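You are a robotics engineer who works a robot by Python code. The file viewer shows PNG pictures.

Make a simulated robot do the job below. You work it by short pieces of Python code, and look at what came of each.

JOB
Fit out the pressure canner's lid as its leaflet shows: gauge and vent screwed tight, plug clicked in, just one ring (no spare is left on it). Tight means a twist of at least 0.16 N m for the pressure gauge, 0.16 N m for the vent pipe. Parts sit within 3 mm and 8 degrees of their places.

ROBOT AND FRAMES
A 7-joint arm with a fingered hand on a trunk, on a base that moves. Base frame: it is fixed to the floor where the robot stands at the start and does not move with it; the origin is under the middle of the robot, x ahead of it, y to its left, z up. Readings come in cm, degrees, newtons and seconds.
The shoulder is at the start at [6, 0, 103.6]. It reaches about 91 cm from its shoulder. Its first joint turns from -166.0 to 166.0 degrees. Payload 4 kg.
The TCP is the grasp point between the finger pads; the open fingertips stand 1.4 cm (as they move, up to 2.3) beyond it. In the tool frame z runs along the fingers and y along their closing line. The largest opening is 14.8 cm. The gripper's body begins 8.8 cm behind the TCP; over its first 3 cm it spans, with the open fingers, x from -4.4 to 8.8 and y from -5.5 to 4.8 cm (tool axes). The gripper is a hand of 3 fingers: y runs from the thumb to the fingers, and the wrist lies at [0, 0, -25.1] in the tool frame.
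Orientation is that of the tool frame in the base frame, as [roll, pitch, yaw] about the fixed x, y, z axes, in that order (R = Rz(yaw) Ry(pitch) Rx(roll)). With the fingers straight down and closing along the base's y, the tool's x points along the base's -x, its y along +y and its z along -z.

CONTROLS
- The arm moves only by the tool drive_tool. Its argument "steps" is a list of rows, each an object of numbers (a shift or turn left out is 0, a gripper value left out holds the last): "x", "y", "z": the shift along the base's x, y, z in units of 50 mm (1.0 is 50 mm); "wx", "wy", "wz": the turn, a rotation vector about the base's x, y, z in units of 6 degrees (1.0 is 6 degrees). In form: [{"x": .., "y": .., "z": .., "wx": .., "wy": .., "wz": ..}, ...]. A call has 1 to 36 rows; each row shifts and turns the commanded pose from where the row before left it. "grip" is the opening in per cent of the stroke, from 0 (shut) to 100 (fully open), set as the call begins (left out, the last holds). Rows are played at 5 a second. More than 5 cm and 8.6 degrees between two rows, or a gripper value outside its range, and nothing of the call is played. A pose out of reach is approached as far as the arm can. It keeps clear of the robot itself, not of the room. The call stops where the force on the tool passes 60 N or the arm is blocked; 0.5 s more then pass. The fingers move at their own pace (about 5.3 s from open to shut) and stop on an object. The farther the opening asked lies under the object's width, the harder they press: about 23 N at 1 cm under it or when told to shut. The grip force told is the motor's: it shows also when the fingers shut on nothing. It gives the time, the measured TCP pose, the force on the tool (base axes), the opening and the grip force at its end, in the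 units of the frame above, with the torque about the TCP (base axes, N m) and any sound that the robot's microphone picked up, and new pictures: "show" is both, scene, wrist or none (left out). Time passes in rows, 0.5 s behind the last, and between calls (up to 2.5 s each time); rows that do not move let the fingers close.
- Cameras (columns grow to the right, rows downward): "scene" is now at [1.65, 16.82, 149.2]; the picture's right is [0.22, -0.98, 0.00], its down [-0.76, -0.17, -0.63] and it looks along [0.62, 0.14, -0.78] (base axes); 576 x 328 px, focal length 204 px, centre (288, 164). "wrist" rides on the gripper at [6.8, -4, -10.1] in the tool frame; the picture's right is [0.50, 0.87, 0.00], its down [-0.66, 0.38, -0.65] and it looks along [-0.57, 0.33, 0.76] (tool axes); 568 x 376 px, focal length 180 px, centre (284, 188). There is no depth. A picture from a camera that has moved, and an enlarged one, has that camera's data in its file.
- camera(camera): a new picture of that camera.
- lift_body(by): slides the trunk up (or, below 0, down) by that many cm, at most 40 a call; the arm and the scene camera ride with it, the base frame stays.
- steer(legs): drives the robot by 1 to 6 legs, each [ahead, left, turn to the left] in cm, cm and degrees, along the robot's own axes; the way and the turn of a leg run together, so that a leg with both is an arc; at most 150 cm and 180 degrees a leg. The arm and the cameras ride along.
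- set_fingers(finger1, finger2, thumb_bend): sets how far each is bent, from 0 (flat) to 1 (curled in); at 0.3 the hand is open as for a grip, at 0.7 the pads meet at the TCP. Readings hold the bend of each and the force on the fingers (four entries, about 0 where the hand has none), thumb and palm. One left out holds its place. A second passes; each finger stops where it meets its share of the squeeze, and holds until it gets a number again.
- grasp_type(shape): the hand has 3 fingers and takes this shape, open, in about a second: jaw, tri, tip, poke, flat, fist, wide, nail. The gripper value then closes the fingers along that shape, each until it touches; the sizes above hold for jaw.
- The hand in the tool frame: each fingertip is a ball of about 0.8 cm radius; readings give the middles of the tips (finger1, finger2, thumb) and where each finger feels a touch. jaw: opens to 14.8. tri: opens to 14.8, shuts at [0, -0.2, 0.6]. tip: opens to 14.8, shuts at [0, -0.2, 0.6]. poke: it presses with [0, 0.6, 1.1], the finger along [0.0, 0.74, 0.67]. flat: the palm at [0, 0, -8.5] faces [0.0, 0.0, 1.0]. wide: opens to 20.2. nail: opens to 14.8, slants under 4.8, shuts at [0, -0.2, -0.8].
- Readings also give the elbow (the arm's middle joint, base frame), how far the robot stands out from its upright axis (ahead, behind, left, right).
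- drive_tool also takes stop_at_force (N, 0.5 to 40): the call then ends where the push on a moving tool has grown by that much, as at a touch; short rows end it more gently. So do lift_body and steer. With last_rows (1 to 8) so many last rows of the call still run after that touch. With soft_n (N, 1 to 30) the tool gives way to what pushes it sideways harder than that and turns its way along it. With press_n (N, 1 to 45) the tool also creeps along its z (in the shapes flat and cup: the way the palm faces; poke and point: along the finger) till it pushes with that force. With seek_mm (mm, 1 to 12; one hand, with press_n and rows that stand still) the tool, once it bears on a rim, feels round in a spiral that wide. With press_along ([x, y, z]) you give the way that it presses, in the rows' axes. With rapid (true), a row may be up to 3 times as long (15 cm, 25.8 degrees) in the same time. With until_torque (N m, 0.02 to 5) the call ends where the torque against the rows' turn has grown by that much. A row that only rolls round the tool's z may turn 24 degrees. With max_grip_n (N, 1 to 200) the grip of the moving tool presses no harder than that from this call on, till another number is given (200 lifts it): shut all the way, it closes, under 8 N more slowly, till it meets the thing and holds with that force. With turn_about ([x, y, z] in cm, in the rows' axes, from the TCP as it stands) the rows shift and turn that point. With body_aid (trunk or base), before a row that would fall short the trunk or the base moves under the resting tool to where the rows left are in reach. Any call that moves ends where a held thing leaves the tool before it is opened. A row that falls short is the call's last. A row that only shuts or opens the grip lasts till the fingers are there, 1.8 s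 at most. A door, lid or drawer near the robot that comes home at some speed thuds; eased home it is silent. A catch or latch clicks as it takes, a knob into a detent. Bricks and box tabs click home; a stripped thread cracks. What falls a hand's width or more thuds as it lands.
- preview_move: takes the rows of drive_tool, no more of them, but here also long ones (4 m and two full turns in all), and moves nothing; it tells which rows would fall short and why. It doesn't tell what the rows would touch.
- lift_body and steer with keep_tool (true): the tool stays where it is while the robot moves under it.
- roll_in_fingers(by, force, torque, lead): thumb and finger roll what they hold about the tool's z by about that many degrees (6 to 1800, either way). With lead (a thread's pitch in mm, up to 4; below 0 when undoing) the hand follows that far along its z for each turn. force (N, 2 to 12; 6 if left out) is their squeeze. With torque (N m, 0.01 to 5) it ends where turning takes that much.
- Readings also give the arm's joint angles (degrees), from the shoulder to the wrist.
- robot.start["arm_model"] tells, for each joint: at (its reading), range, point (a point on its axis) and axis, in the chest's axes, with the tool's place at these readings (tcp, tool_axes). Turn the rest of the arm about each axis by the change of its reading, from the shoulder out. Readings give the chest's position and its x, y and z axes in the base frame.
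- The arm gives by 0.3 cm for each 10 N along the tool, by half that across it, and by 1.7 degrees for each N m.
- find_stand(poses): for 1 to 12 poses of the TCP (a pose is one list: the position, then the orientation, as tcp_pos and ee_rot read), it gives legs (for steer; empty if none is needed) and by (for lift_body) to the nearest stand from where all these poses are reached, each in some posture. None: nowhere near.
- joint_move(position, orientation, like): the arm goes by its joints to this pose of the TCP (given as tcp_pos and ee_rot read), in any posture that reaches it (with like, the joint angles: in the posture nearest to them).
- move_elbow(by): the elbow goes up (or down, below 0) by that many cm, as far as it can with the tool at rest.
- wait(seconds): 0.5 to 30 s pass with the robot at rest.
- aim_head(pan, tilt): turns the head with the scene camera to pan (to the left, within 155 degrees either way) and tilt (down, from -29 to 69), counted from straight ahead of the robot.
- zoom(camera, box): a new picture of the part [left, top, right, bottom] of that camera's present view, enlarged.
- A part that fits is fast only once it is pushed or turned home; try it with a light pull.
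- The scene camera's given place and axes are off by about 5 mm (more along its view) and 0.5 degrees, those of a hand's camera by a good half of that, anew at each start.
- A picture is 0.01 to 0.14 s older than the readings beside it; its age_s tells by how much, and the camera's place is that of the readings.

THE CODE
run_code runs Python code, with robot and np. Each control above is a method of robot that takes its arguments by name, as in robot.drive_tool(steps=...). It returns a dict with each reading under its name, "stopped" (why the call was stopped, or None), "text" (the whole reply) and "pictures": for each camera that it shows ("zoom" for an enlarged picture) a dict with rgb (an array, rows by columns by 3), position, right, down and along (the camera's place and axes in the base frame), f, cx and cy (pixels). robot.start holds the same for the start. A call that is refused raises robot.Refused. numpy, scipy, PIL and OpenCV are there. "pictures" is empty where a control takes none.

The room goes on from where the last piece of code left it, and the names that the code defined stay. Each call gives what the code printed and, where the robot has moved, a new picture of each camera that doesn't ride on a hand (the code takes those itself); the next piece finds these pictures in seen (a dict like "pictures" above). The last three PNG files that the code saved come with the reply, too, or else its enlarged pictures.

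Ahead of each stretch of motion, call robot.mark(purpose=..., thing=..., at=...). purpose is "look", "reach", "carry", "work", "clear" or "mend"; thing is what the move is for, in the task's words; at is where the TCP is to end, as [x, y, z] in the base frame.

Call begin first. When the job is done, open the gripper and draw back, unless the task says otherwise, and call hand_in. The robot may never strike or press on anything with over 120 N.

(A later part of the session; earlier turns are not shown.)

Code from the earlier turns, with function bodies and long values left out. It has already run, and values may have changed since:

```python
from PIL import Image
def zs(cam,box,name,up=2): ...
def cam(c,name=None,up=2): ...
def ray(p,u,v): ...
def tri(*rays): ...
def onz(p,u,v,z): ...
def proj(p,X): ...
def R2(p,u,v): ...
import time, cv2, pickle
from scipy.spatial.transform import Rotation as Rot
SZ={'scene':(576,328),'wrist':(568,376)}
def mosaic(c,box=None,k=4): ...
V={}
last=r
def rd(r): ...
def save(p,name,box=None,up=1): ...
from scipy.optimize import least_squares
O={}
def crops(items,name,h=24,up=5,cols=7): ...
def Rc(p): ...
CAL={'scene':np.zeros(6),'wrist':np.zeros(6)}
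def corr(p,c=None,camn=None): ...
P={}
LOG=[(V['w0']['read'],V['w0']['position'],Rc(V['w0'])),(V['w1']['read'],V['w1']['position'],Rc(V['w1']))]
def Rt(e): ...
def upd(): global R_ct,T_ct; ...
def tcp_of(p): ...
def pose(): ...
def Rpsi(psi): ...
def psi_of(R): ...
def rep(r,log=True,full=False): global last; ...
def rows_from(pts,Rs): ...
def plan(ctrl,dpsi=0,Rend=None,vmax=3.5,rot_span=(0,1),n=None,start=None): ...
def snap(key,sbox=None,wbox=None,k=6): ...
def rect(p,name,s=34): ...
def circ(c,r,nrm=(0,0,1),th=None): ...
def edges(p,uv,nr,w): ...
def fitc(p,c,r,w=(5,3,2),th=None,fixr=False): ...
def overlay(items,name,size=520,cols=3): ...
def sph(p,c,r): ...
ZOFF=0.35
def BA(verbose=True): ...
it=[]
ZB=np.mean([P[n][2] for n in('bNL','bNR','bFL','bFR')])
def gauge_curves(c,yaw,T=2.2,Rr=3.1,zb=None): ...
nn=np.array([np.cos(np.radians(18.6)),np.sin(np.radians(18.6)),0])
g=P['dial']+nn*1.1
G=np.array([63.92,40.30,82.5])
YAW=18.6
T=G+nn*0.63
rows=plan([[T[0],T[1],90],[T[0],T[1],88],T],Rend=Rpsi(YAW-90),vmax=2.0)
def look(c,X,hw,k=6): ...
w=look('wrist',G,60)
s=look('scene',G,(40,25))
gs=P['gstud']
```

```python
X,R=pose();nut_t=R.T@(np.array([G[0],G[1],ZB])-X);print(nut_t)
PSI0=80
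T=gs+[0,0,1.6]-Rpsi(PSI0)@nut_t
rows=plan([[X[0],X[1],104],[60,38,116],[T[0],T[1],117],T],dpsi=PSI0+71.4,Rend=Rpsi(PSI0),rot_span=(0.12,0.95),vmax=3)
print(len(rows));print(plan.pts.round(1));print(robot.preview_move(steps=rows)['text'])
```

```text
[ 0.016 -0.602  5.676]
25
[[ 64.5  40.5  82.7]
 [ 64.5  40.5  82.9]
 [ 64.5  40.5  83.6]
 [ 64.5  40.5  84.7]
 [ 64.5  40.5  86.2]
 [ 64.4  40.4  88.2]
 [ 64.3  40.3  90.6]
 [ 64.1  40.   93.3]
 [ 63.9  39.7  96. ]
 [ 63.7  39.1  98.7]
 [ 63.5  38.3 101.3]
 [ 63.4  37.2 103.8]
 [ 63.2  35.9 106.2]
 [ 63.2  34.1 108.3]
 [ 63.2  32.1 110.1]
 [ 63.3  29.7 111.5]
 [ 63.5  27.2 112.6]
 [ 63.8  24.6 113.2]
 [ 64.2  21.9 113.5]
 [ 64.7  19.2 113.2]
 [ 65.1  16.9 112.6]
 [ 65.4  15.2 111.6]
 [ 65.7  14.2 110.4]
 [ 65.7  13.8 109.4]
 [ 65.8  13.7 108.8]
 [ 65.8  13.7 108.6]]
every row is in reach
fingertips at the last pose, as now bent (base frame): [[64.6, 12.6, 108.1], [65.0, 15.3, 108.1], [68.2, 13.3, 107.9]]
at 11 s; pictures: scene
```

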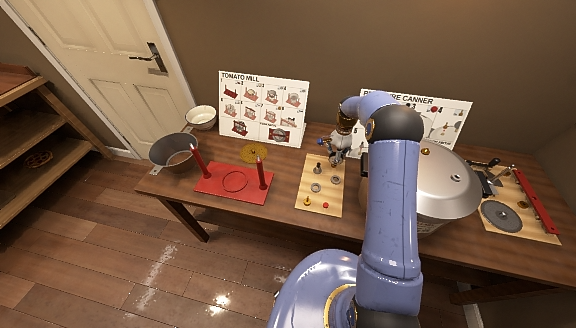

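```python
robot.mark(purpose='carry',thing='pressure gauge',at=T.round(1).tolist())
rep(robot.drive_tool(steps=rows,max_grip_n=9))
V['w4']=mosaic('wrist',[100,30,470,330],6);V['w4']['read']=rd(last)
V['s4']=look('scene',gs+[0,0,4],(45,27))
save(V['w4'],'a.png',up=0.6);save(V['s4'],'b.png',up=2)
```

```text
time: 15.8 | tcp_pos: [65.78, 13.68, 108.58] | ee_rot: [179.8, 0.1, -100.4] | contact_force: [0.8, -0.1, -0.6] | moment: [-0.01, 0.01, -0.03] | width: 2.68 | grasp_force: 9.4 | bend: [0.67, 0.67, 0.62] | finger forces: [5.4, 4.1, 0.0, 0.0, 9.6, 0.1] | fingertips: [[1.15, 1.11, 0.37], [-1.16, 0.99, 0.28], [0.01, -2.44, 0.73]] | touch: [[1.06, 0.45, 0.41], [-1.17, 0.48, 0.41], [-0.01, -1.9, 0.61]] | joint angles: [38.0, 29.9, 29.4, 65.2, -14.0, 88.5, -161.8] | joints allow a turn about the tool's z of: [360.0, -10.0] | trunk travel left (down, up): [-47.1, 11.9]
  -> tcp [ 65.76  13.75 108.55] psi 79.58 zaxis [-0.005  0.002 -1.   ] stopped: None
at 16 s; pictures: scene, a.png, b.png
```

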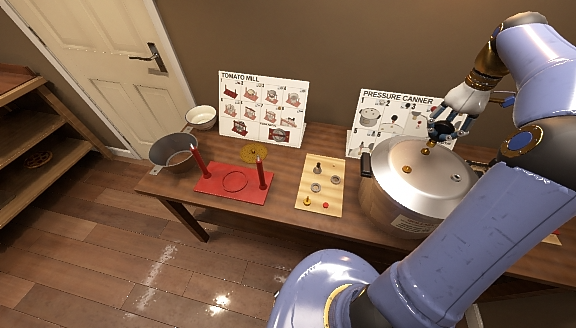

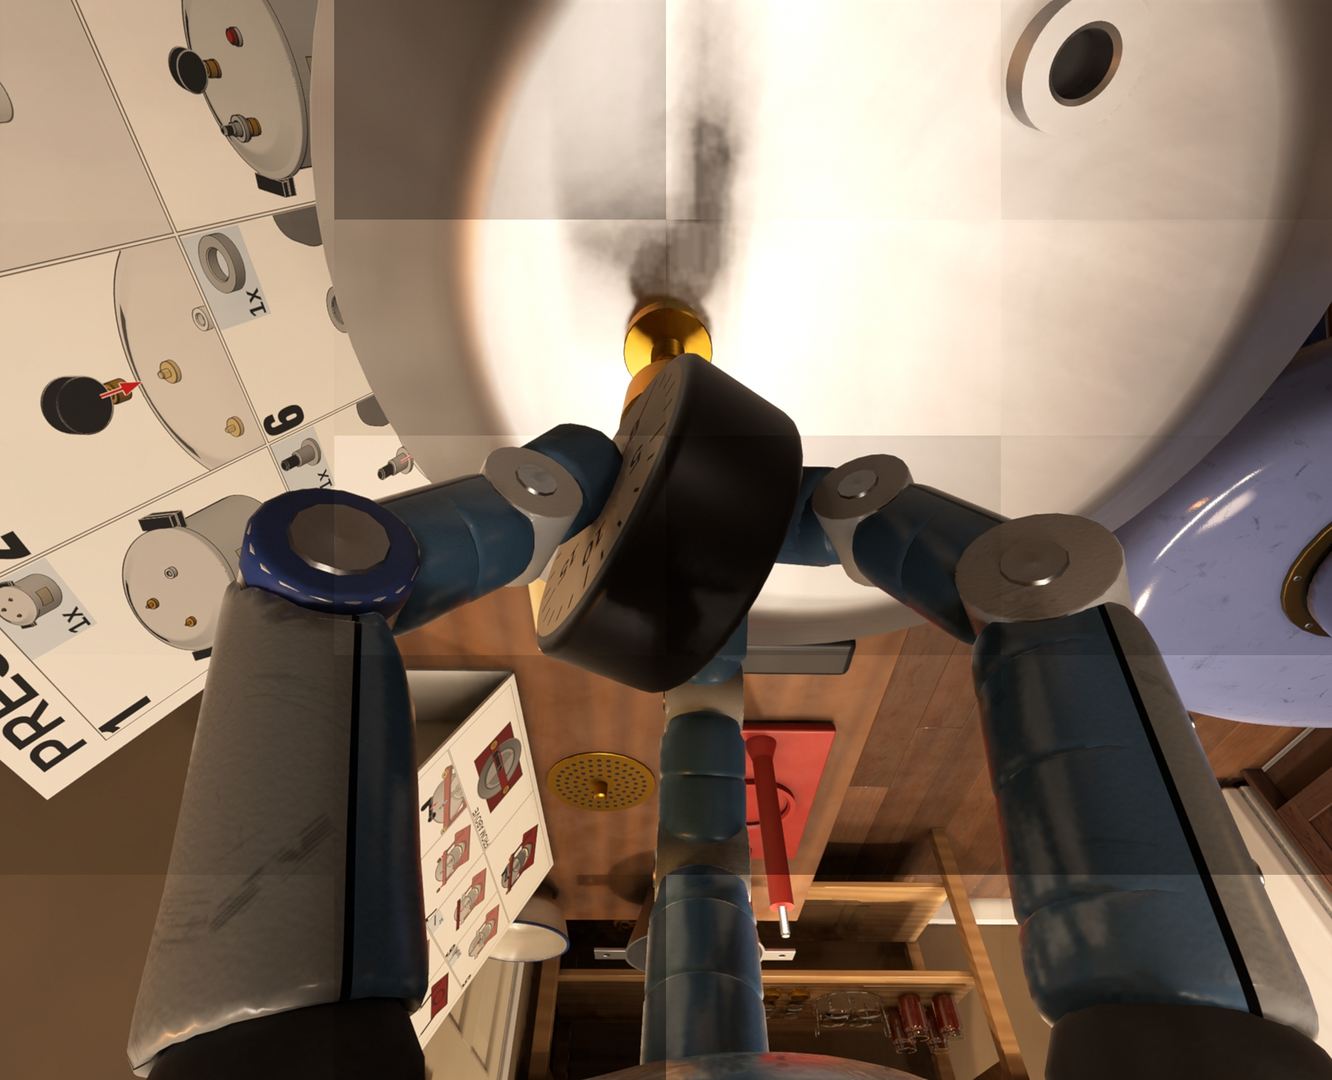

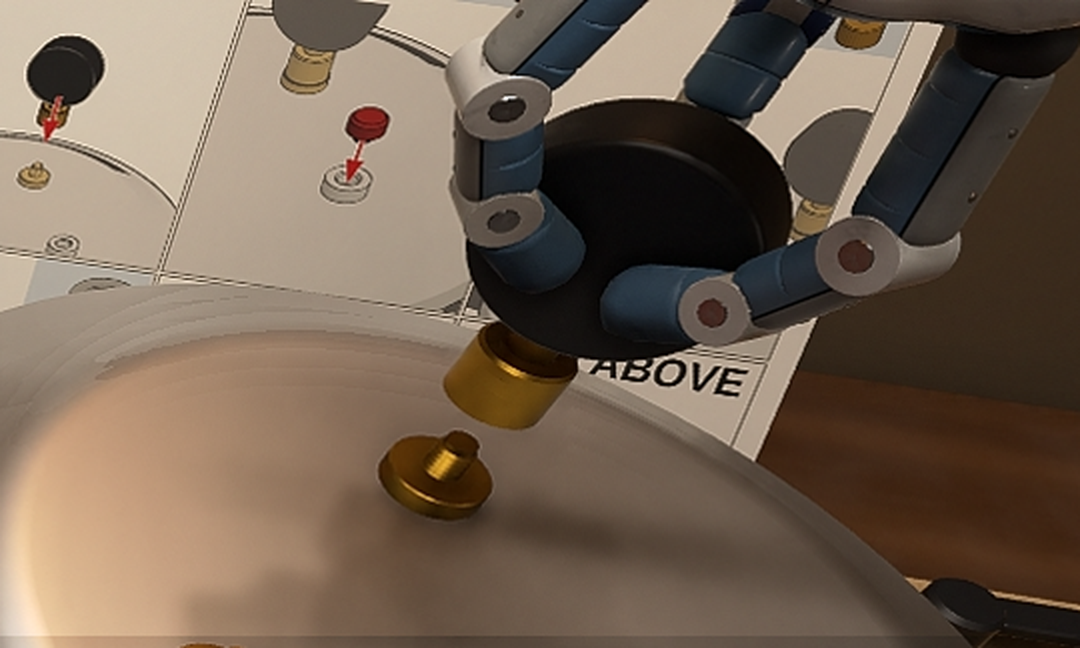

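```python
it=[]
O['w4']={'cTL':(46/.6,799.3/.6),'tBR':(514/.6,674.5/.6)};O['s4']={}
for k,th in(('w4',None),('w1',None),('s2',None),('w0',None),('s0',None)):
    c,r,uv,q=fitc(V[k],P['sock'],0.7,w=(4,2,2) if k[0]=='w' else (1.5,1.5),th=th);print(k,c,r,uv,q,O[k].get('sock'));it.append((k,[circ(c,r),circ(P['sock'],1.25)]))
    if k=='w4':O[k]['sock']=tuple(uv)
for k in('w4','s4','s0'):
    c,r,uv,q=fitc(V[k],gs-[0,0,1.12],1.29,w=(4,2,2) if k[0]=='w' else (1.5,1.5));print(k,c,r,uv,q);it.append((k,[circ(c,r),circ(gs,.375)]))
overlay(it,'a.png',size=420,cols=4)
crops([(k,n,[uv,proj(corr(V[k]),P[n])]) for k in('w4',) for n,uv in O[k].items()],'b.png',h=30,up=4,cols=3)
```

```text
w4 [ 59.873   4.356 100.692] 0.6999964384693051 [1811.397  109.359] 0.6666666666666666 None
w1 [ 59.818   4.38  100.692] 0.7377352092964822 [605.672 190.868] 0.9888888888888889 (605, 189)
s2 [ 59.836   4.357 100.692] 0.7399714139030602 [1003.071  519.607] 0.9883720930232558 (1003, 519.3)
w0 [ 59.834   4.372 100.692] 0.7227740444448533 [662.808 659.365] 1.0 (662.8, 659)
s0 [ 59.757   4.316 100.692] 0.7289219510972524 [1473.503  415.939] 0.9340659340659341 (1473, 416)
w4 [ 66.38   13.577 100.17 ] 1.2668204090650812 [1101.237  582.514] 0.56
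s4 [ 66.354  13.58  100.17 ] 1.298574984489996 [220.221 235.612] 0.8769230769230769
s0 [ 66.295  13.584 100.17 ] 1.2997628177836078 [1322.638  332.982] 0.9375
at 16 s; pictures: a.png, b.png
```

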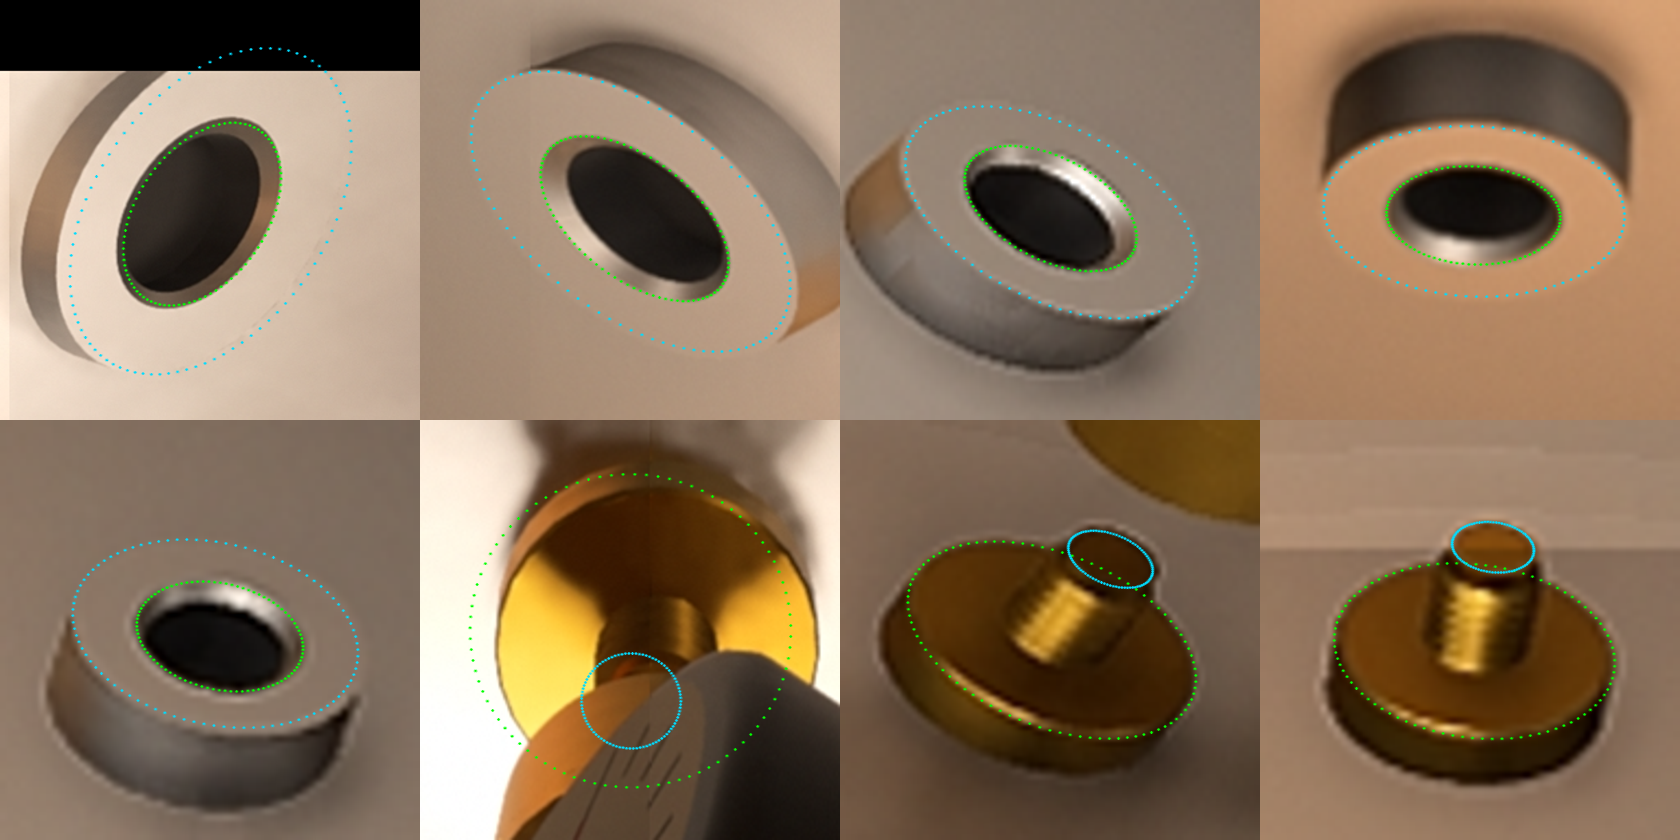

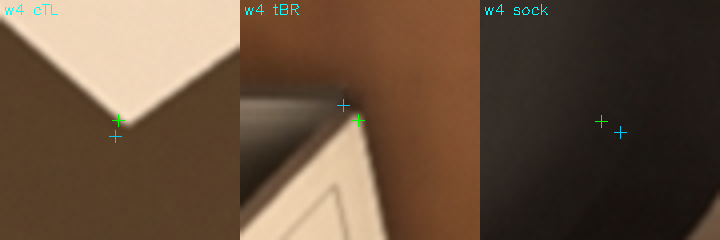

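```python
it=[]
u,v=O['w4']['cTL'];O['w4']['cTL']=(u+2.7,v+1.7)
u,v=O['w4']['tBR'];O['w4']['tBR']=(u+0.7,v-2)
c0=onz(corr(V['w4']),1809,108,P['sock'][2]);c,r,uv,q=fitc(V['w4'],c0,0.735,w=(3,2,2));print(c,r,uv,q);O['w4']['sock']=tuple(uv);it.append(('w4',[circ(c,r)]))
O['w1']['sock']=(605.67,190.87);O['s2']['sock']=(1003.07,519.6);O['w0']['sock']=(662.8,659.36);O['s0']['sock']=(1473.5,415.94)
c0=onz(corr(V['w4']),1113,589,100.17);c,r,uv,q=fitc(V['w4'],c0,1.29,w=(4,2,2));print(c,r,uv,q);O['w4']['gdisc']=tuple(uv);it.append(('w4',[circ(c,r)]))
O['s4']['gdisc']=(220.22,235.6);O['s0']['gdisc']=(1322.64,332.98)
BA()
overlay(it,'a.png',size=420,cols=4)
```

```text
[ 59.911   4.363 100.692] 0.7311394276825173 [1808.643  108.726] 1.0
[ 66.142  13.617 100.17 ] 1.2893423525512153 [1113.372  589.14 ] 0.8947368421052632
rms 0.5100211113070148 []
scene [ 0.44   0.28   0.086 -0.451  0.522  0.283] [0.074 0.097 0.042 0.065 0.045 0.03 ]
wrist [-0.522 -0.173  0.312 -0.068 -0.175 -0.075] [0.027 0.02  0.02  0.035 0.032 0.03 ]
bFL [64.558 54.172 76.961] [0.031 0.033 0.068]
bFR [70.299 37.198 76.931] [0.042 0.028 0.072]
bNL [37.17  44.939 76.964] [0.033 0.043 0.064]
bNR [42.853 27.965 76.999] [0.024 0.022 0.039]
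dial [62.816 39.917 82.514] [0.086 0.06  0.119]
gdisc [ 66.167  13.594 100.234] [0.022 0.02  0.049]
gstud [ 66.35   13.6   101.248] [0.026 0.053 0.032]
plug [43.815 35.038 78.699] [0.037 0.056 0.095]
ring1 [49.231 41.892 78.085] [0.043 0.054 0.086]
ring2 [57.135 36.517 78.007] [0.021 0.026 0.071]
sock [ 59.878   4.353 100.613] [0.022 0.016 0.03 ]
vent [41.435 41.805 82.051] [0.032 0.049 0.07 ]
vstud [ 55.571  17.178 101.316] [0.046 0.027 0.057]
weight [57.748 45.365 82.051] [0.021 0.02  0.06 ]
at 16 s; pictures: a.png
```

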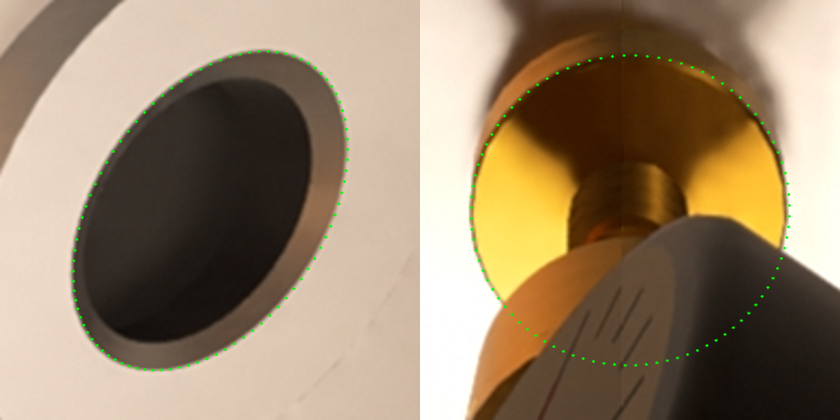

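```python
def BA2(fs=0.01,ks=0.01,ps=1e-4,cs=1e-3,show=True):
    names=sorted({n for k in O for n in O[k] if sum(n in O[j] for j in O)>=2})
    wk=[k for k in O if k[0]=='w']
    X0=[P[n] for n in names];m=20+6*len(wk)
    def res(x,det=False):
        c={'scene':x[:6],'wrist':x[6:12]};I={'scene':x[12:16],'wrist':x[16:20]};X=dict(zip(names,x[m:].reshape(-1,3)));out=[];D=[]
        E=dict(zip(wk,x[20:m].reshape(-1,6)))
        for k in O:
            cm=V[k]['cam'];q=corr(V[k],c[cm]+E.get(k,0));cc=np.array([q['cx'],q['cy']])
            for n,uv in O[k].items():
                if n in X:
                    a=(proj(q,X[n])-cc)/q['f'];a=a*(1+I[cm][0]+I[cm][1]*(a@a))
                    e=a*q['f']+cc+I[cm][2:]*6-uv;out+=list(e/0.8);D.append((k,n,e))
        out+=list(x[:6]/np.array([.4,.4,.6,.4,.4,.4]))+list(x[6:12]/np.array([.4,.4,.4,.25,.25,.25]))+list(x[12:20]/np.array([fs,ks,cs,cs]*2))+list(x[20:m]/ps)
        bz=[X[n][2] for n in('bNL','bNR','bFL','bFR')];out+=list((bz-np.mean(bz))/0.02)
        out+=[(X['cTL'][2]-X['cTR'][2])/0.03,(X['tTL'][2]-X['tTR'][2])/0.03,(x[6:9]@R_ct[:,2]-ZOFF)/0.02,(X['ring1'][2]-X['ring2'][2])/0.01]+list((X['gdisc']-X['gstud'])[:2]/0.01)
        return D if det else np.array(out)
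    s=least_squares(res,np.r_[CAL['scene'],CAL['wrist'],np.zeros(m-12),np.ravel(X0)])
    D=res(s.x,True);X=dict(zip(names,s.x[m:].reshape(-1,3)))
    print('cost %.1f'%s.cost,[(k,n,e.round(1)) for k,n,e in D if np.abs(e).max()>1.5]);print(' ',s.x[:6],s.x[6:12],s.x[12:20].round(4).tolist())
    if ps>1e-3: print(s.x[20:m].reshape(-1,6))
    print(' ',{n:X[n] for n in('gdisc','gstud','sock','vstud','weight','bNR')})
BA2(1e-6,1e-6);BA2(0.01,1e-6);BA2(0.01,0.01);BA2(0.01,0.01,cs=2);BA2(1e-6,1e-6,ps=0.1)
```

```text
cost 49.5 []
  [ 0.504  0.233  0.079 -0.486  0.482  0.287] [-0.614 -0.192  0.295 -0.075 -0.086 -0.06 ] [-0.0, 0.0, -0.0, 0.0, 0.0, 0.0, 0.0, 0.0]
  {'gdisc': array([ 66.251,  13.604, 100.206]), 'gstud': array([ 66.264,  13.606, 101.226]), 'sock': array([ 59.926,   4.332, 100.58 ]), 'vstud': array([ 55.575,  17.134, 101.331]), 'weight': array([57.691, 45.333, 82.103]), 'bNR': array([42.838, 27.952, 77.012])}
cost 43.6 []
  [ 0.554  0.231 -0.008 -0.507  0.449  0.29 ] [-0.645 -0.23   0.263 -0.09  -0.034 -0.055] [0.0021, 0.0, -0.0, 0.0, 0.0031, 0.0, 0.0, 0.0]
  {'gdisc': array([ 66.252,  13.607, 100.144]), 'gstud': array([ 66.26 ,  13.608, 101.177]), 'sock': array([ 59.933,   4.322, 100.52 ]), 'vstud': array([ 55.587,  17.137, 101.269]), 'weight': array([57.674, 45.328, 82.062]), 'bNR': array([42.854, 27.958, 76.974])}
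cost 42.7 []
  [ 0.544  0.242 -0.134 -0.507  0.454  0.288] [-0.649 -0.234  0.259 -0.081 -0.029 -0.055] [0.0032, 0.0015, -0.0, 0.0, 0.0032, 0.0004, 0.0, 0.0]
  {'gdisc': array([ 66.255,  13.604, 100.135]), 'gstud': array([ 66.263,  13.605, 101.159]), 'sock': array([ 59.933,   4.319, 100.508]), 'vstud': array([ 55.586,  17.133, 101.26 ]), 'weight': array([57.669, 45.329, 82.046]), 'bNR': array([42.852, 27.953, 76.955])}
cost 37.8 [('w1', 'tBL', array([-0.4,  1.5]))]
  [ 0.387  0.274 -0.157 -0.423  0.465  0.291] [-0.609 -0.25   0.245 -0.33  -0.058 -0.039] [0.0039, 0.0013, -0.353, -0.3408, 0.005, 0.0004, 0.086, 0.9871]
  {'gdisc': array([ 66.229,  13.597, 100.08 ]), 'gstud': array([ 66.233,  13.598, 101.182]), 'sock': array([ 59.907,   4.33 , 100.45 ]), 'vstud': array([ 55.575,  17.138, 101.194]), 'weight': array([57.702, 45.334, 81.916]), 'bNR': array([42.875, 27.952, 76.845])}
cost 17.0 []
  [ 0.422  0.427  0.047 -0.364  0.493  0.292] [-0.565 -0.242  0.252 -0.099 -0.134 -0.001] [-0.0, 0.0, -0.0, -0.0, -0.0, 0.0, 0.0, -0.0]
[[-0.038 -0.052 -0.037  0.033  0.02   0.005]
 [ 0.063  0.035  0.035 -0.021 -0.005  0.004]
 [-0.009 -0.002 -0.003 -0.036  0.042 -0.023]
 [-0.051  0.03  -0.01   0.008 -0.078  0.014]]
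  {'gdisc': array([ 66.26 ,  13.614, 100.125]), 'gstud': array([ 66.26 ,  13.615, 101.252]), 'sock': array([ 59.905,   4.316, 100.496]), 'vstud': array([ 55.61 ,  17.208, 101.204]), 'weight': array([57.686, 45.399, 82.054]), 'bNR': array([42.805, 28.003, 76.967])}
at 16 s; pictures: none, as the robot has not moved
```

```python
def corr(p,c=None,camn=None):
    camn=camn or p.get('cam') or ('scene' if p['position'][2]>140 else 'wrist')
    c=CAL[camn]+p.get('err',0) if c is None else c
    R=Rc(p);q=dict(p);q['position']=np.array(p['position'])+R@c[:3]
    R2_=R@Rot.from_rotvec(np.radians(c[3:])).as_matrix()
    q['right'],q['down'],q['along']=R2_.T;return q
PAIRS=[('gdisc','gstud')]
def BA(verbose=True):
    names=sorted({n for k in O for n in O[k] if sum(n in O[j] for j in O)>=2})
    wk=[k for k in O if k[0]=='w']
    X0=[P[n] if n in P else tri(*[ray(corr(V[k]),*O[k][n]) for k in O if n in O[k]])[0] for n in names];m=12+6*len(wk)
    def res(x,det=False):
        c={'scene':x[:6],'wrist':x[6:12]};X=dict(zip(names,x[m:].reshape(-1,3)));out=[];D=[]
        E=dict(zip(wk,x[12:m].reshape(-1,6)))
        for k in O:
            q=corr(V[k],c[V[k]['cam']]+E.get(k,0))
            for n,uv in O[k].items():
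                if n in X:
                    e=proj(q,X[n])-uv;out+=list(e/0.7);D.append((k,n,e))
        out+=list(x[:6]/np.array([.4,.4,.6,.4,.4,.4]))+list(x[6:12]/np.array([.4,.4,.4,.25,.25,.25]))+list(x[12:m]/0.045)
        bz=[X[n][2] for n in('bNL','bNR','bFL','bFR')];out+=list((bz-np.mean(bz))/0.02)
        out+=[(X['cTL'][2]-X['cTR'][2])/0.03,(X['tTL'][2]-X['tTR'][2])/0.03,(x[6:9]@R_ct[:,2]-ZOFF)/0.02,(X['ring1'][2]-X['ring2'][2])/0.01]
        for a,b in PAIRS: out+=list((X[a]-X[b])[:2]/0.01)
        return D if det else np.array(out)
    s=least_squares(res,np.r_[CAL['scene'],CAL['wrist'],np.zeros(m-12),np.ravel(X0)],loss='soft_l1',f_scale=2)
    CAL['scene'],CAL['wrist']=s.x[:6],s.x[6:12]
    for k,e in zip(wk,s.x[12:m].reshape(-1,6)): V[k]['err']=e
    P.update(zip(names,s.x[m:].reshape(-1,3)));D=res(s.x,True)
    print('cost %.1f'%s.cost,[(k,n,e.round(1)) for k,n,e in D if np.abs(e).max()>1.5],CAL,wk[-1],V[wk[-1]]['err'])
    if verbose: print({n:P[n].round(2).tolist() for n in names if n[0] not in 'ct'})
BA();ZB=np.mean([P[n][2] for n in('bNL','bNR','bFL','bFR')]);gs=P['gstud'].copy()
# silhouettes of convex pieces
def lathe(prof,axis='z',n=72):
    th=np.linspace(0,2*np.pi,n,endpoint=False);o=[]
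    for r,h in prof:
        a,b,c=r*np.cos(th),r*np.sin(th),np.full(n,h)
        o.append(np.stack([a,b,c] if axis=='z' else [c,a,b],1))
    return np.vstack(o)
def hull_pts(uv,step=4):
    h=cv2.convexHull(uv.astype(np.float32))[:,0].astype(float);h=np.vstack([h,h[:1]])
    L=np.r_[0,np.cumsum(np.linalg.norm(np.diff(h,axis=0),axis=1))];s=np.linspace(0,L[-1],100,endpoint=False)+0.01
    pts=np.stack([np.interp(s,L,h[:,0]),np.interp(s,L,h[:,1])],1);i=np.searchsorted(L,s)-1
    t=h[i+1]-h[i];t/=np.linalg.norm(t,axis=1)[:,None];nr=np.stack([t[:,1],-t[:,0]],1)
    nr*=np.sign(((pts-pts.mean(0))*nr).sum(1))[:,None];return pts,nr
def fit_sil(model,x0,views,ws=(6,3,2),prior=None,name=None,size=700):
    """model(x)->dict piece->points; views: list of (pic,{piece:(a0,a1) or None}) normal angles in deg (image, y down)"""
    x=np.array(x0,float)
    for w in ws:
        obs=[]
        for vi,(p,pcs) in enumerate(views):
            q=corr(p);M=model(x)
            for pc,rg in pcs.items():
                pts,nr=hull_pts(proj(q,M[pc]))
                if rg is not None:
                    a=np.degrees(np.arctan2(nr[:,1],nr[:,0]));m=np.zeros(len(a),bool)
                    for a0,a1 in np.reshape(rg,(-1,2)): m|=((a-a0)%360)<=(a1-a0)
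                    pts,nr=pts[m],nr[m]
                if len(pts)==0: continue
                e,ok=edges(p,pts,nr,w if p['cam']=='wrist' else max(1.5,w/2));obs.append((vi,q,pc,e[ok],nr[ok]))
        def f(x):
            M=model(x);r=[(proj(q,M[pc])@nr.T).max(0)-(e*nr).sum(1) for vi,q,pc,e,nr in obs if len(e)]
            if prior is not None: r.append(np.tile((x-x0)/np.array(prior)/10,100))
            return np.concatenate(r)
        s=least_squares(f,x,loss='cauchy',f_scale=0.6 if w<4 else 1.5,diff_step=None,x_scale=1.0);x=s.x
    print('fit',x.round(3),'sd',np.sqrt(np.diag(np.linalg.pinv(s.jac.T@s.jac))).round(3))
    if name: show_sil(model(x),views,name,size,obs)
    return x
def show_sil(M,views,name,size=700,obs=()):
    tiles=[]
    for vi,(p,pcs) in enumerate(views):
        q=corr(p);H=[hull_pts(proj(q,M[pc]))[0] for pc in M];A=np.vstack(H);m=(A.min(0)+A.max(0))/2;h=int(max(A.max(0)-A.min(0))*0.58+6)
        x0,y0=int(m[0])-h,int(m[1])-h;up=size/(2*h)
        t=np.array(Image.fromarray(p['rgb']).crop((x0,y0,x0+2*h,y0+2*h)).resize((size,size),Image.BICUBIC));t=(255*(t/255.)**0.75).astype(np.uint8)
        dot=lambda u,v,col,r=12:cv2.circle(t,(int(((u-x0)*up-.5)*16),int(((v-y0)*up-.5)*16)),r,col,-1,cv2.LINE_AA,4)
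        for uv,col in zip(H,[(0,255,0),(0,220,255),(255,0,255),(255,255,0)]*5):
            for u,v in uv: dot(u,v,col)
        tiles.append(t)
    cols=min(3,len(tiles)) if len(tiles)!=4 else 2
    while len(tiles)%cols: tiles.append(np.zeros_like(tiles[0]))
    Image.fromarray(np.vstack([np.hstack(tiles[i:i+cols]) for i in range(0,len(tiles),cols)])).save(name)
def gauge_obj(Rr=3.0,T=2.2,H=5.5,rn=1.1,hn=1.6,rf=2.85,fl=0.2):
    prof=[(Rr-fl+fl*np.cos(a),s*(T/2-fl+fl*np.sin(a))) for s in(-1,1) for a in np.radians([0,30,60,90])]
    return dict(disc=lathe(prof,'x')+[0,0,H],face=lathe([(rf,-T/2-0.02)],'x')+[0,0,H],nut=lathe([(rn,0.03),(rn,hn)]))
def place(M,pos,R): return {k:v@R.T+pos for k,v in M.items()}
m0=lambda x:place(gauge_obj(*x[3:9]),[x[0],x[1],ZB],Rt([0,0,x[2]]))
xg=fit_sil(m0,[63.86,40.3,18.6,3.0,2.2,5.5,1.1,1.6,2.85],[(V['s0'],dict(disc=None,face=None,nut=(0,180))),(V['s2'],dict(disc=None,face=None,nut=(0,180))),(V['w2'],dict(disc=None,face=None,nut=(190,240))),(V['w3'],dict(disc=None,face=None,nut=(190,270)))],ws=(8,4,2),name='a.png',size=600)
```

```text
cost 23.0 [] {'scene': array([ 0.45 ,  0.397,  0.055, -0.391,  0.486,  0.299]), 'wrist': array([-0.589, -0.237,  0.257, -0.092, -0.121, -0.004])} w4 [-0.027  0.015 -0.013 -0.004 -0.047  0.009]
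{'bFL': [64.5, 54.19, 76.97], 'bFR': [70.23, 37.22, 76.97], 'bNL': [37.12, 44.98, 76.97], 'bNR': [42.8, 27.98, 76.97], 'dial': [62.77, 39.94, 82.52], 'gdisc': [66.25, 13.6, 100.13], 'gstud': [66.25, 13.6, 101.24], 'plug': [43.77, 35.09, 78.65], 'ring1': [49.19, 41.94, 78.04], 'ring2': [57.07, 36.54, 78.04], 'sock': [59.9, 4.3, 100.5], 'vent': [41.38, 41.84, 82.03], 'vstud': [55.6, 17.19, 101.21], 'weight': [57.68, 45.37, 82.06]}
fit [63.901 40.309 18.428  3.039  2.318  5.565  1.144  0.087  2.819] sd [0.006 0.005 0.064 0.005 0.01  0.009 0.008 0.337 0.005]
at 16 s; pictures: a.png
```

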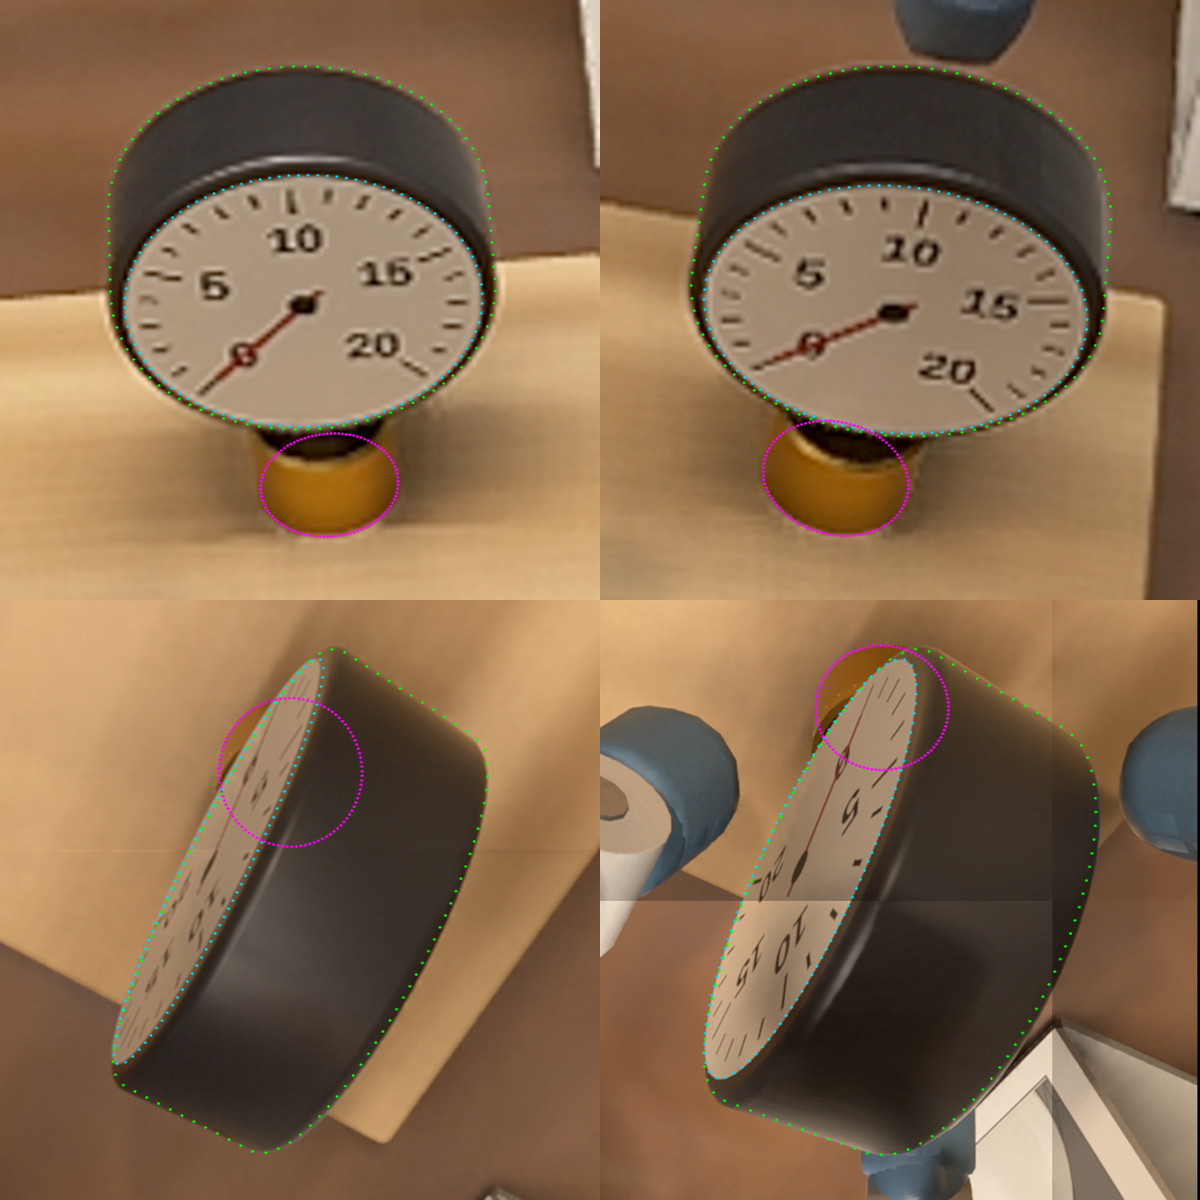

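```python
GM=gauge_obj(3.03,2.31,5.56,1.15,1.5,2.82)
X,R=pose();n0=X+R@nut_t
def Rx_(x): return Rot.from_rotvec(np.radians([x[0],x[1],0])).as_matrix()@Rt([0,0,x[2]])
mg=lambda x:place(GM,x[:3],Rx_(x[3:6]))
x0=np.r_[n0,0,2,psi_of(R)+90]
xg=fit_sil(mg,x0,[(V['s4'],dict(disc=None,nut=(15,215))),(V['w4'],dict(disc=None,face=None,nut=(190,270)))],ws=(16,10,6,3,2),name='a.png',size=750)
print('nut-stud',xg[:3]-gs,'nut in tool',R.T@(xg[:3]-X),'axis',Rx_(xg[3:])[:,2])
```

```text
fit [ 66.184  13.691 102.961   1.083   3.576 169.245] sd [0.005 0.01  0.007 0.118 0.047 0.066]
nut-stud [-0.067  0.089  1.721] nut in tool [-0.01  -0.461  5.584] axis [ 0.062 -0.019  0.998]
at 16 s; pictures: a.png
```

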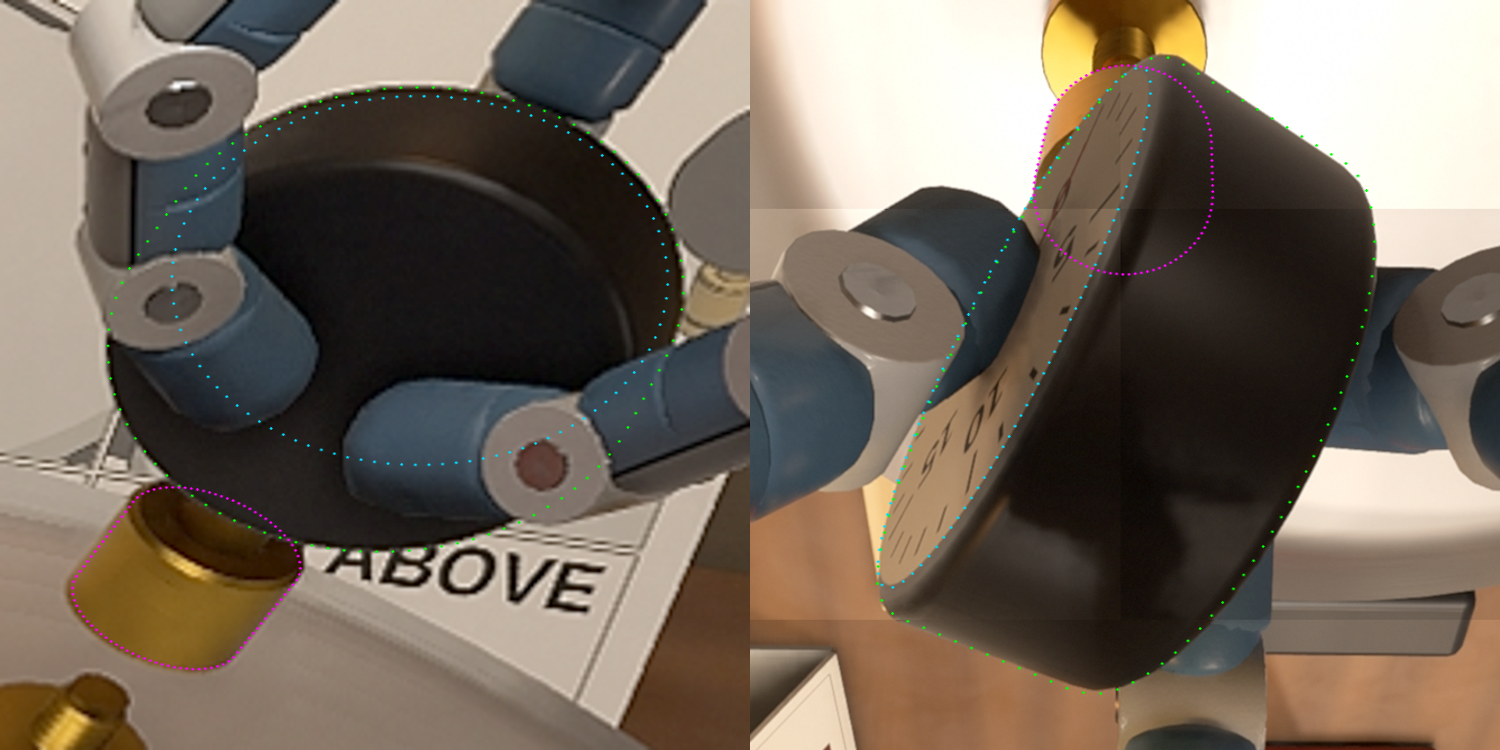

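```python
def level(pos,axis,target):
    X,R=pose();a=np.array(axis)/np.linalg.norm(axis);v=np.cross(a,[0,0,1.]);s=np.linalg.norm(v)
    dR=Rot.from_rotvec(v/max(s,1e-9)*np.arcsin(s)).as_matrix()
    return np.array(target)+dR@(X-pos),dR@R
T,RT=level(xg[:3],Rx_(xg[3:])[:,2],gs+[0,0,0.25])
robot.mark(purpose='carry',thing='pressure gauge',at=(T-[0,0,0.6]).round(1).tolist())
rows=plan([T+[0,0,0.6],T],Rend=RT,n=4)
rep(robot.drive_tool(steps=rows));print(T)
def gfit(x0,name='a.png',ws=(8,5,3,2)):
    global w,s
    w=look('wrist',x0[:3]+[0,0,5],(46,58));s=look('scene',x0[:3]+[0,0,3.5],(45,26))
    x=fit_sil(mg,x0,[(s,dict(disc=None,nut=(15,215))),(w,dict(disc=None,face=None,nut=(190,270)))],ws=ws,name=name,size=700)
    X,R=pose();print('nut-stud',x[:3]-gs,'nut in tool',R.T@(x[:3]-X));return x
xg=gfit(np.r_[gs+[0,0,.25],0,0,169.2])
```

```text
time: 16.8 | tcp_pos: [65.5, 13.51, 107.01] | ee_rot: [-176.5, -0.6, -100.2] | contact_force: [0.3, 0.3, -0.3] | moment: [-0.01, -0.02, 0.01] | width: 2.69 | grasp_force: 9.6 | bend: [0.67, 0.67, 0.62] | finger forces: [5.6, 4.6, 0.0, 0.1, 10.2, 0.1] | fingertips: [[1.15, 1.11, 0.37], [-1.24, 0.99, 0.31], [0.01, -2.44, 0.73]] | touch: [[1.08, 0.49, 0.35], [-1.2, 0.56, 0.45], [0.01, -1.95, 0.6]] | joint angles: [39.5, 26.0, 29.4, 74.0, -14.2, 80.1, -161.4] | joints allow a turn about the tool's z of: [350.0, -30.0] | trunk travel left (down, up): [-47.1, 11.9]
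  -> tcp [ 65.48  13.62 107.07] psi 79.79 zaxis [ 0.057 -0.022 -0.998] stopped: None
[ 65.477  13.768 107.036]
fit [ 66.173  13.465 101.457  -0.354   0.751 169.071] sd [0.005 0.011 0.008 0.137 0.046 0.06 ]
nut-stud [-0.077 -0.137  0.217] nut in tool [-0.039 -0.372  5.645]
at 17 s; pictures: scene, a.png
```

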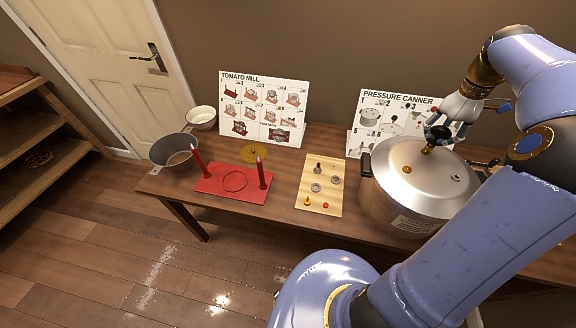

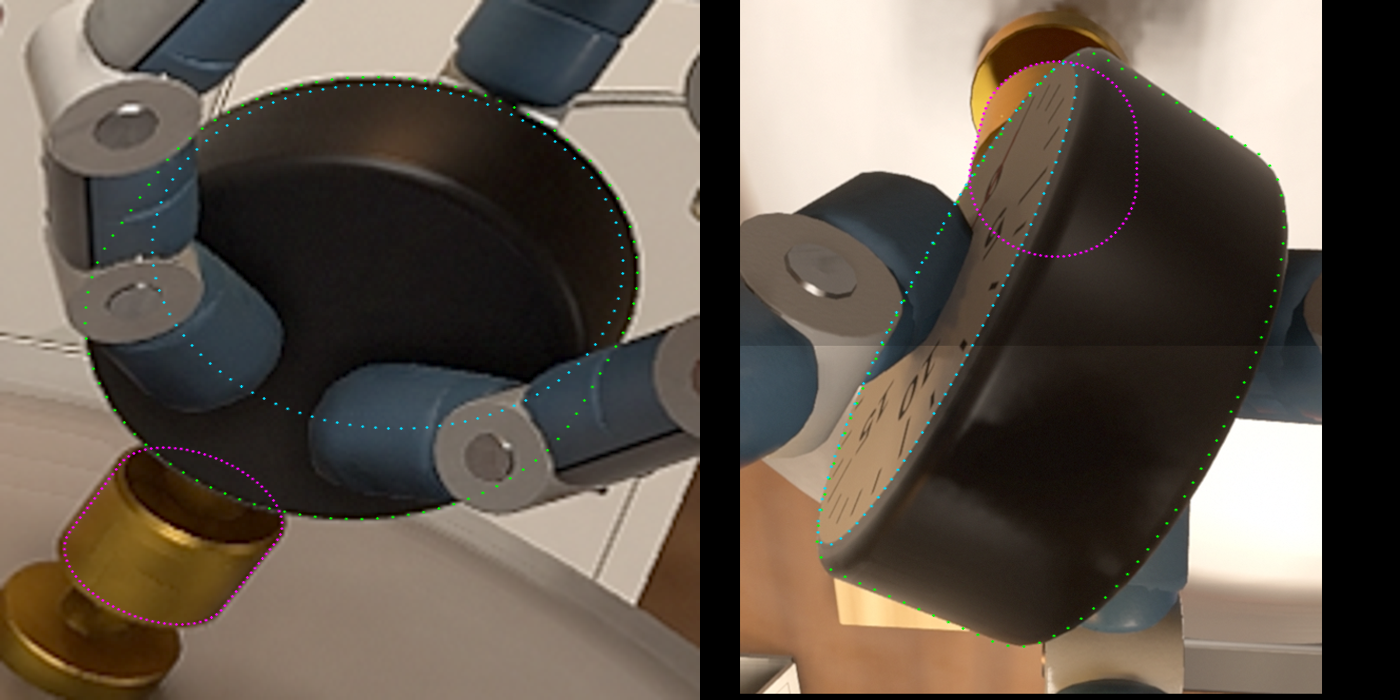

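```python
T,RT=level(xg[:3],Rx_(xg[3:])[:,2],gs+[0,-0.01,0.12])
rows=plan([T],Rend=RT,n=2)+[dict(z=-0.1/5)]*12
rep(robot.drive_tool(steps=rows,stop_at_force=3))
X,R=pose()
xg=gfit(np.r_[gs[:2],X[2]-5.6,0,0,169.2])
```

```text
time: 18.5 | tcp_pos: [65.49, 13.79, 106.94] | ee_rot: [-176.0, -0.1, -100.1] | contact_force: [0.1, -0.2, 1.6] | moment: [0.05, -0.05, 0.01] | width: 2.74 | grasp_force: 9.1 | bend: [0.68, 0.67, 0.62] | finger forces: [6.2, 4.5, 0.0, 0.1, 10.8, 0.0] | fingertips: [[1.08, 1.03, 0.35], [-1.24, 0.99, 0.31], [0.01, -2.44, 0.73]] | touch: [[0.99, 0.53, 0.39], [-1.21, 0.49, 0.34], [0.04, -1.86, 0.58]] | joint angles: [39.9, 25.5, 29.6, 75.3, -13.7, 78.6, -161.3] | joints allow a turn about the tool's z of: [360.0, -10.0] | trunk travel left (down, up): [-47.1, 11.9] | stopped in row 6: the force on the tool changed by as much as was asked; the commanded pose now lies on the row's line, as far along as the tool got
  -> tcp [ 65.47  14.01 106.77] psi 79.76 zaxis [ 0.067 -0.014 -0.998] stopped: stopped in row 6: the force on the tool changed by as much as was asked; the commanded pose now lies on the row's line, as far along as the tool got
fit [ 66.202  13.711 101.21   -0.271   0.199 169.992] sd [0.006 0.012 0.008 0.141 0.053 0.068]
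nut-stud [-0.049  0.109 -0.03 ] nut in tool [ 0.154 -0.388  5.602]
at 18 s; pictures: scene, a.png
```

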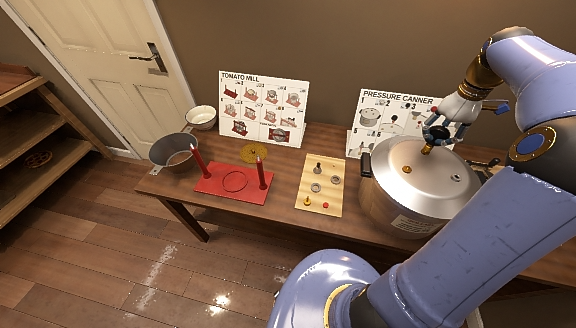

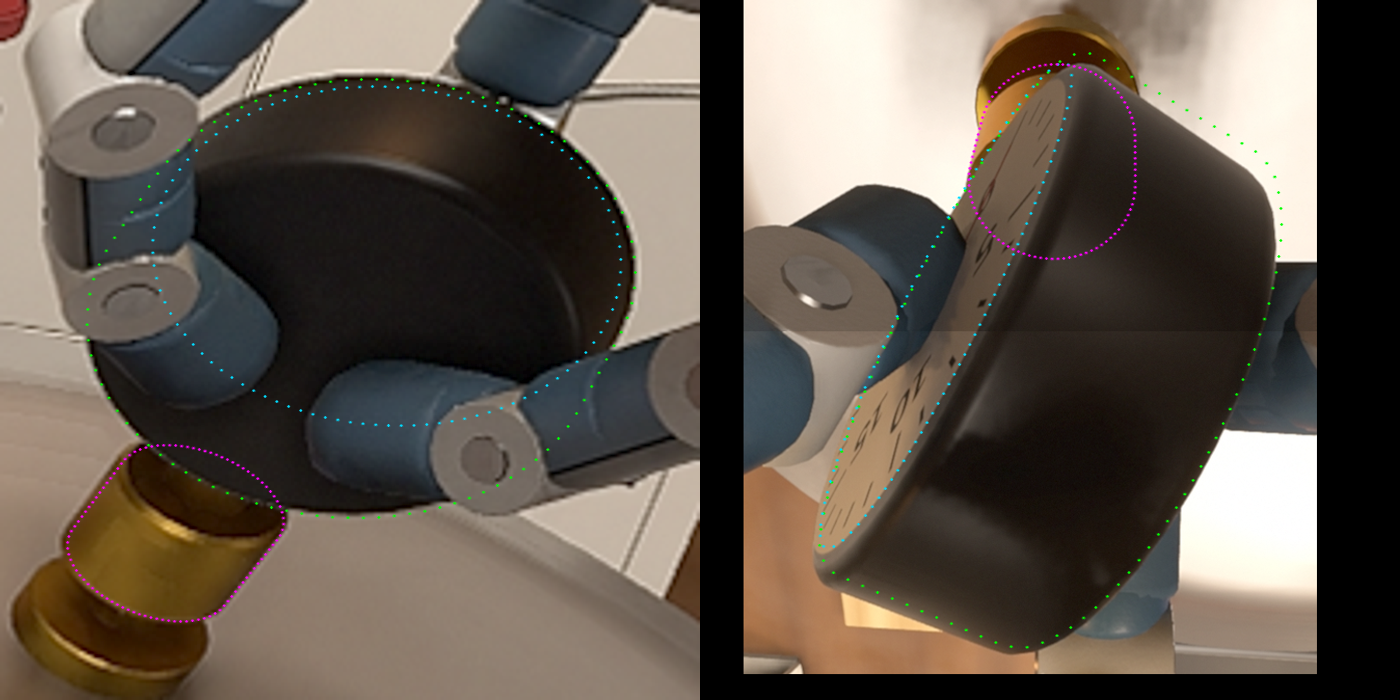

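```python
for p in [V[k] for k in('s1','s2','s3','s4')]+[s]: print(p['position'],p['along'].tolist(),p['right'].tolist())
AM=robot.start['arm_model']
def fk(j,chest,axes):
    R=np.eye(3);t=np.zeros(3)
    for a,pt,q,q0 in zip(AM['axis'],AM['point'],j,AM['at']):
        a=np.array(a)/np.linalg.norm(a);Ri=Rot.from_rotvec(a*np.radians(q-q0)).as_matrix();ti=pt-Ri@pt
        t=R@ti+t;R=R@Ri
    A=np.array(axes).T;return chest+A@(R@AM['tcp']+t)
ch=np.mean([r['chest position'] for r,_,_ in LOG[1:]],0)
for r,p,R in LOG[1:]:
    print('cam-read',(p+R@T_ct-r['tcp_pos']).round(2),'fk-read',(fk(r['joint angles'],ch,r['chest axes'])-r['tcp_pos']).round(2),r['chest position'],r['chest axes'][0],np.degrees(Rot.from_matrix(R@R_ct@Rt(r['ee_rot']).T).as_rotvec()).round(2))
```

```text
[  4.94  29.19 149.2 ] [0.5347, 0.3341, -0.7762] [0.5301, -0.8479, 0.0002]
[  4.95  29.12 149.2 ] [0.5349, 0.3339, -0.7761] [0.5295, -0.8483, 0.0]
[  4.96  29.13 149.2 ] [0.5349, 0.3338, -0.7762] [0.5295, -0.8483, 0.0001]
[  4.98  29.1  149.2 ] [0.5347, 0.3339, -0.7762] [0.5295, -0.8483, -0.0001]
[  4.95  29.11 149.2 ] [0.5349, 0.3339, -0.7761] [0.5296, -0.8483, 0.0]
cam-read [ 0.02  0.01 -0.11] fk-read [ 0.02 -0.04 -0.09] [8.99, 12.76, 103.5] [0.9436, 0.3312, -0.0001] [-0.05  0.02  0.03]
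cam-read [-0.06  0.06  0.02] fk-read [ 0.06 -0.07  0.01] [8.92, 12.67, 103.53] [0.9438, 0.3305, -0.0001] [ 0.02  0.   -0.08]
cam-read [-0.12  0.07  0.11] fk-read [-0.06 -0.05  0.1 ] [8.92, 12.68, 103.53] [0.9438, 0.3305, -0.0002] [-0.04  0.02  0.1 ]
cam-read [-0.12  0.07  0.11] fk-read [-0.04 -0.04  0.07] [8.92, 12.68, 103.53] [0.9438, 0.3305, -0.0002] [-0.02  0.02  0.1 ]
cam-read [-0.02  0.02 -0.02] fk-read [ 0.03 -0.02  0.01] [8.93, 12.66, 103.53] [0.9438, 0.3305, -0.0003] [0.01 0.1  0.  ]
cam-read [-0.02  0.08  0.08] fk-read [-0.02  0.07  0.05] [8.9, 12.67, 103.53] [0.9438, 0.3305, 0.0001] [-0.06  0.08  0.01]
cam-read [-0.02  0.22 -0.17] fk-read [-0.    0.01 -0.17] [8.91, 12.67, 103.53] [0.9438, 0.3305, -0.0001] [-0.01  0.06 -0.14]
at 18 s; pictures: none, as the robot has not moved
```

```python
X,R=pose();print(X)
nut_t=np.array([-0.025,-0.41,5.62])
xg=gfit(np.r_[X+R@nut_t,0,0,169.1],ws=(12,8,5,3,2))
```

```text
[ 65.471  14.011 106.771]
fit [ 66.196  13.831 101.271   0.032   0.454 169.426] sd [0.005 0.009 0.008 0.114 0.046 0.076]
nut-stud [-0.054  0.229  0.031] nut in tool [ 0.037 -0.366  5.539]
at 18 s; pictures: a.png
```

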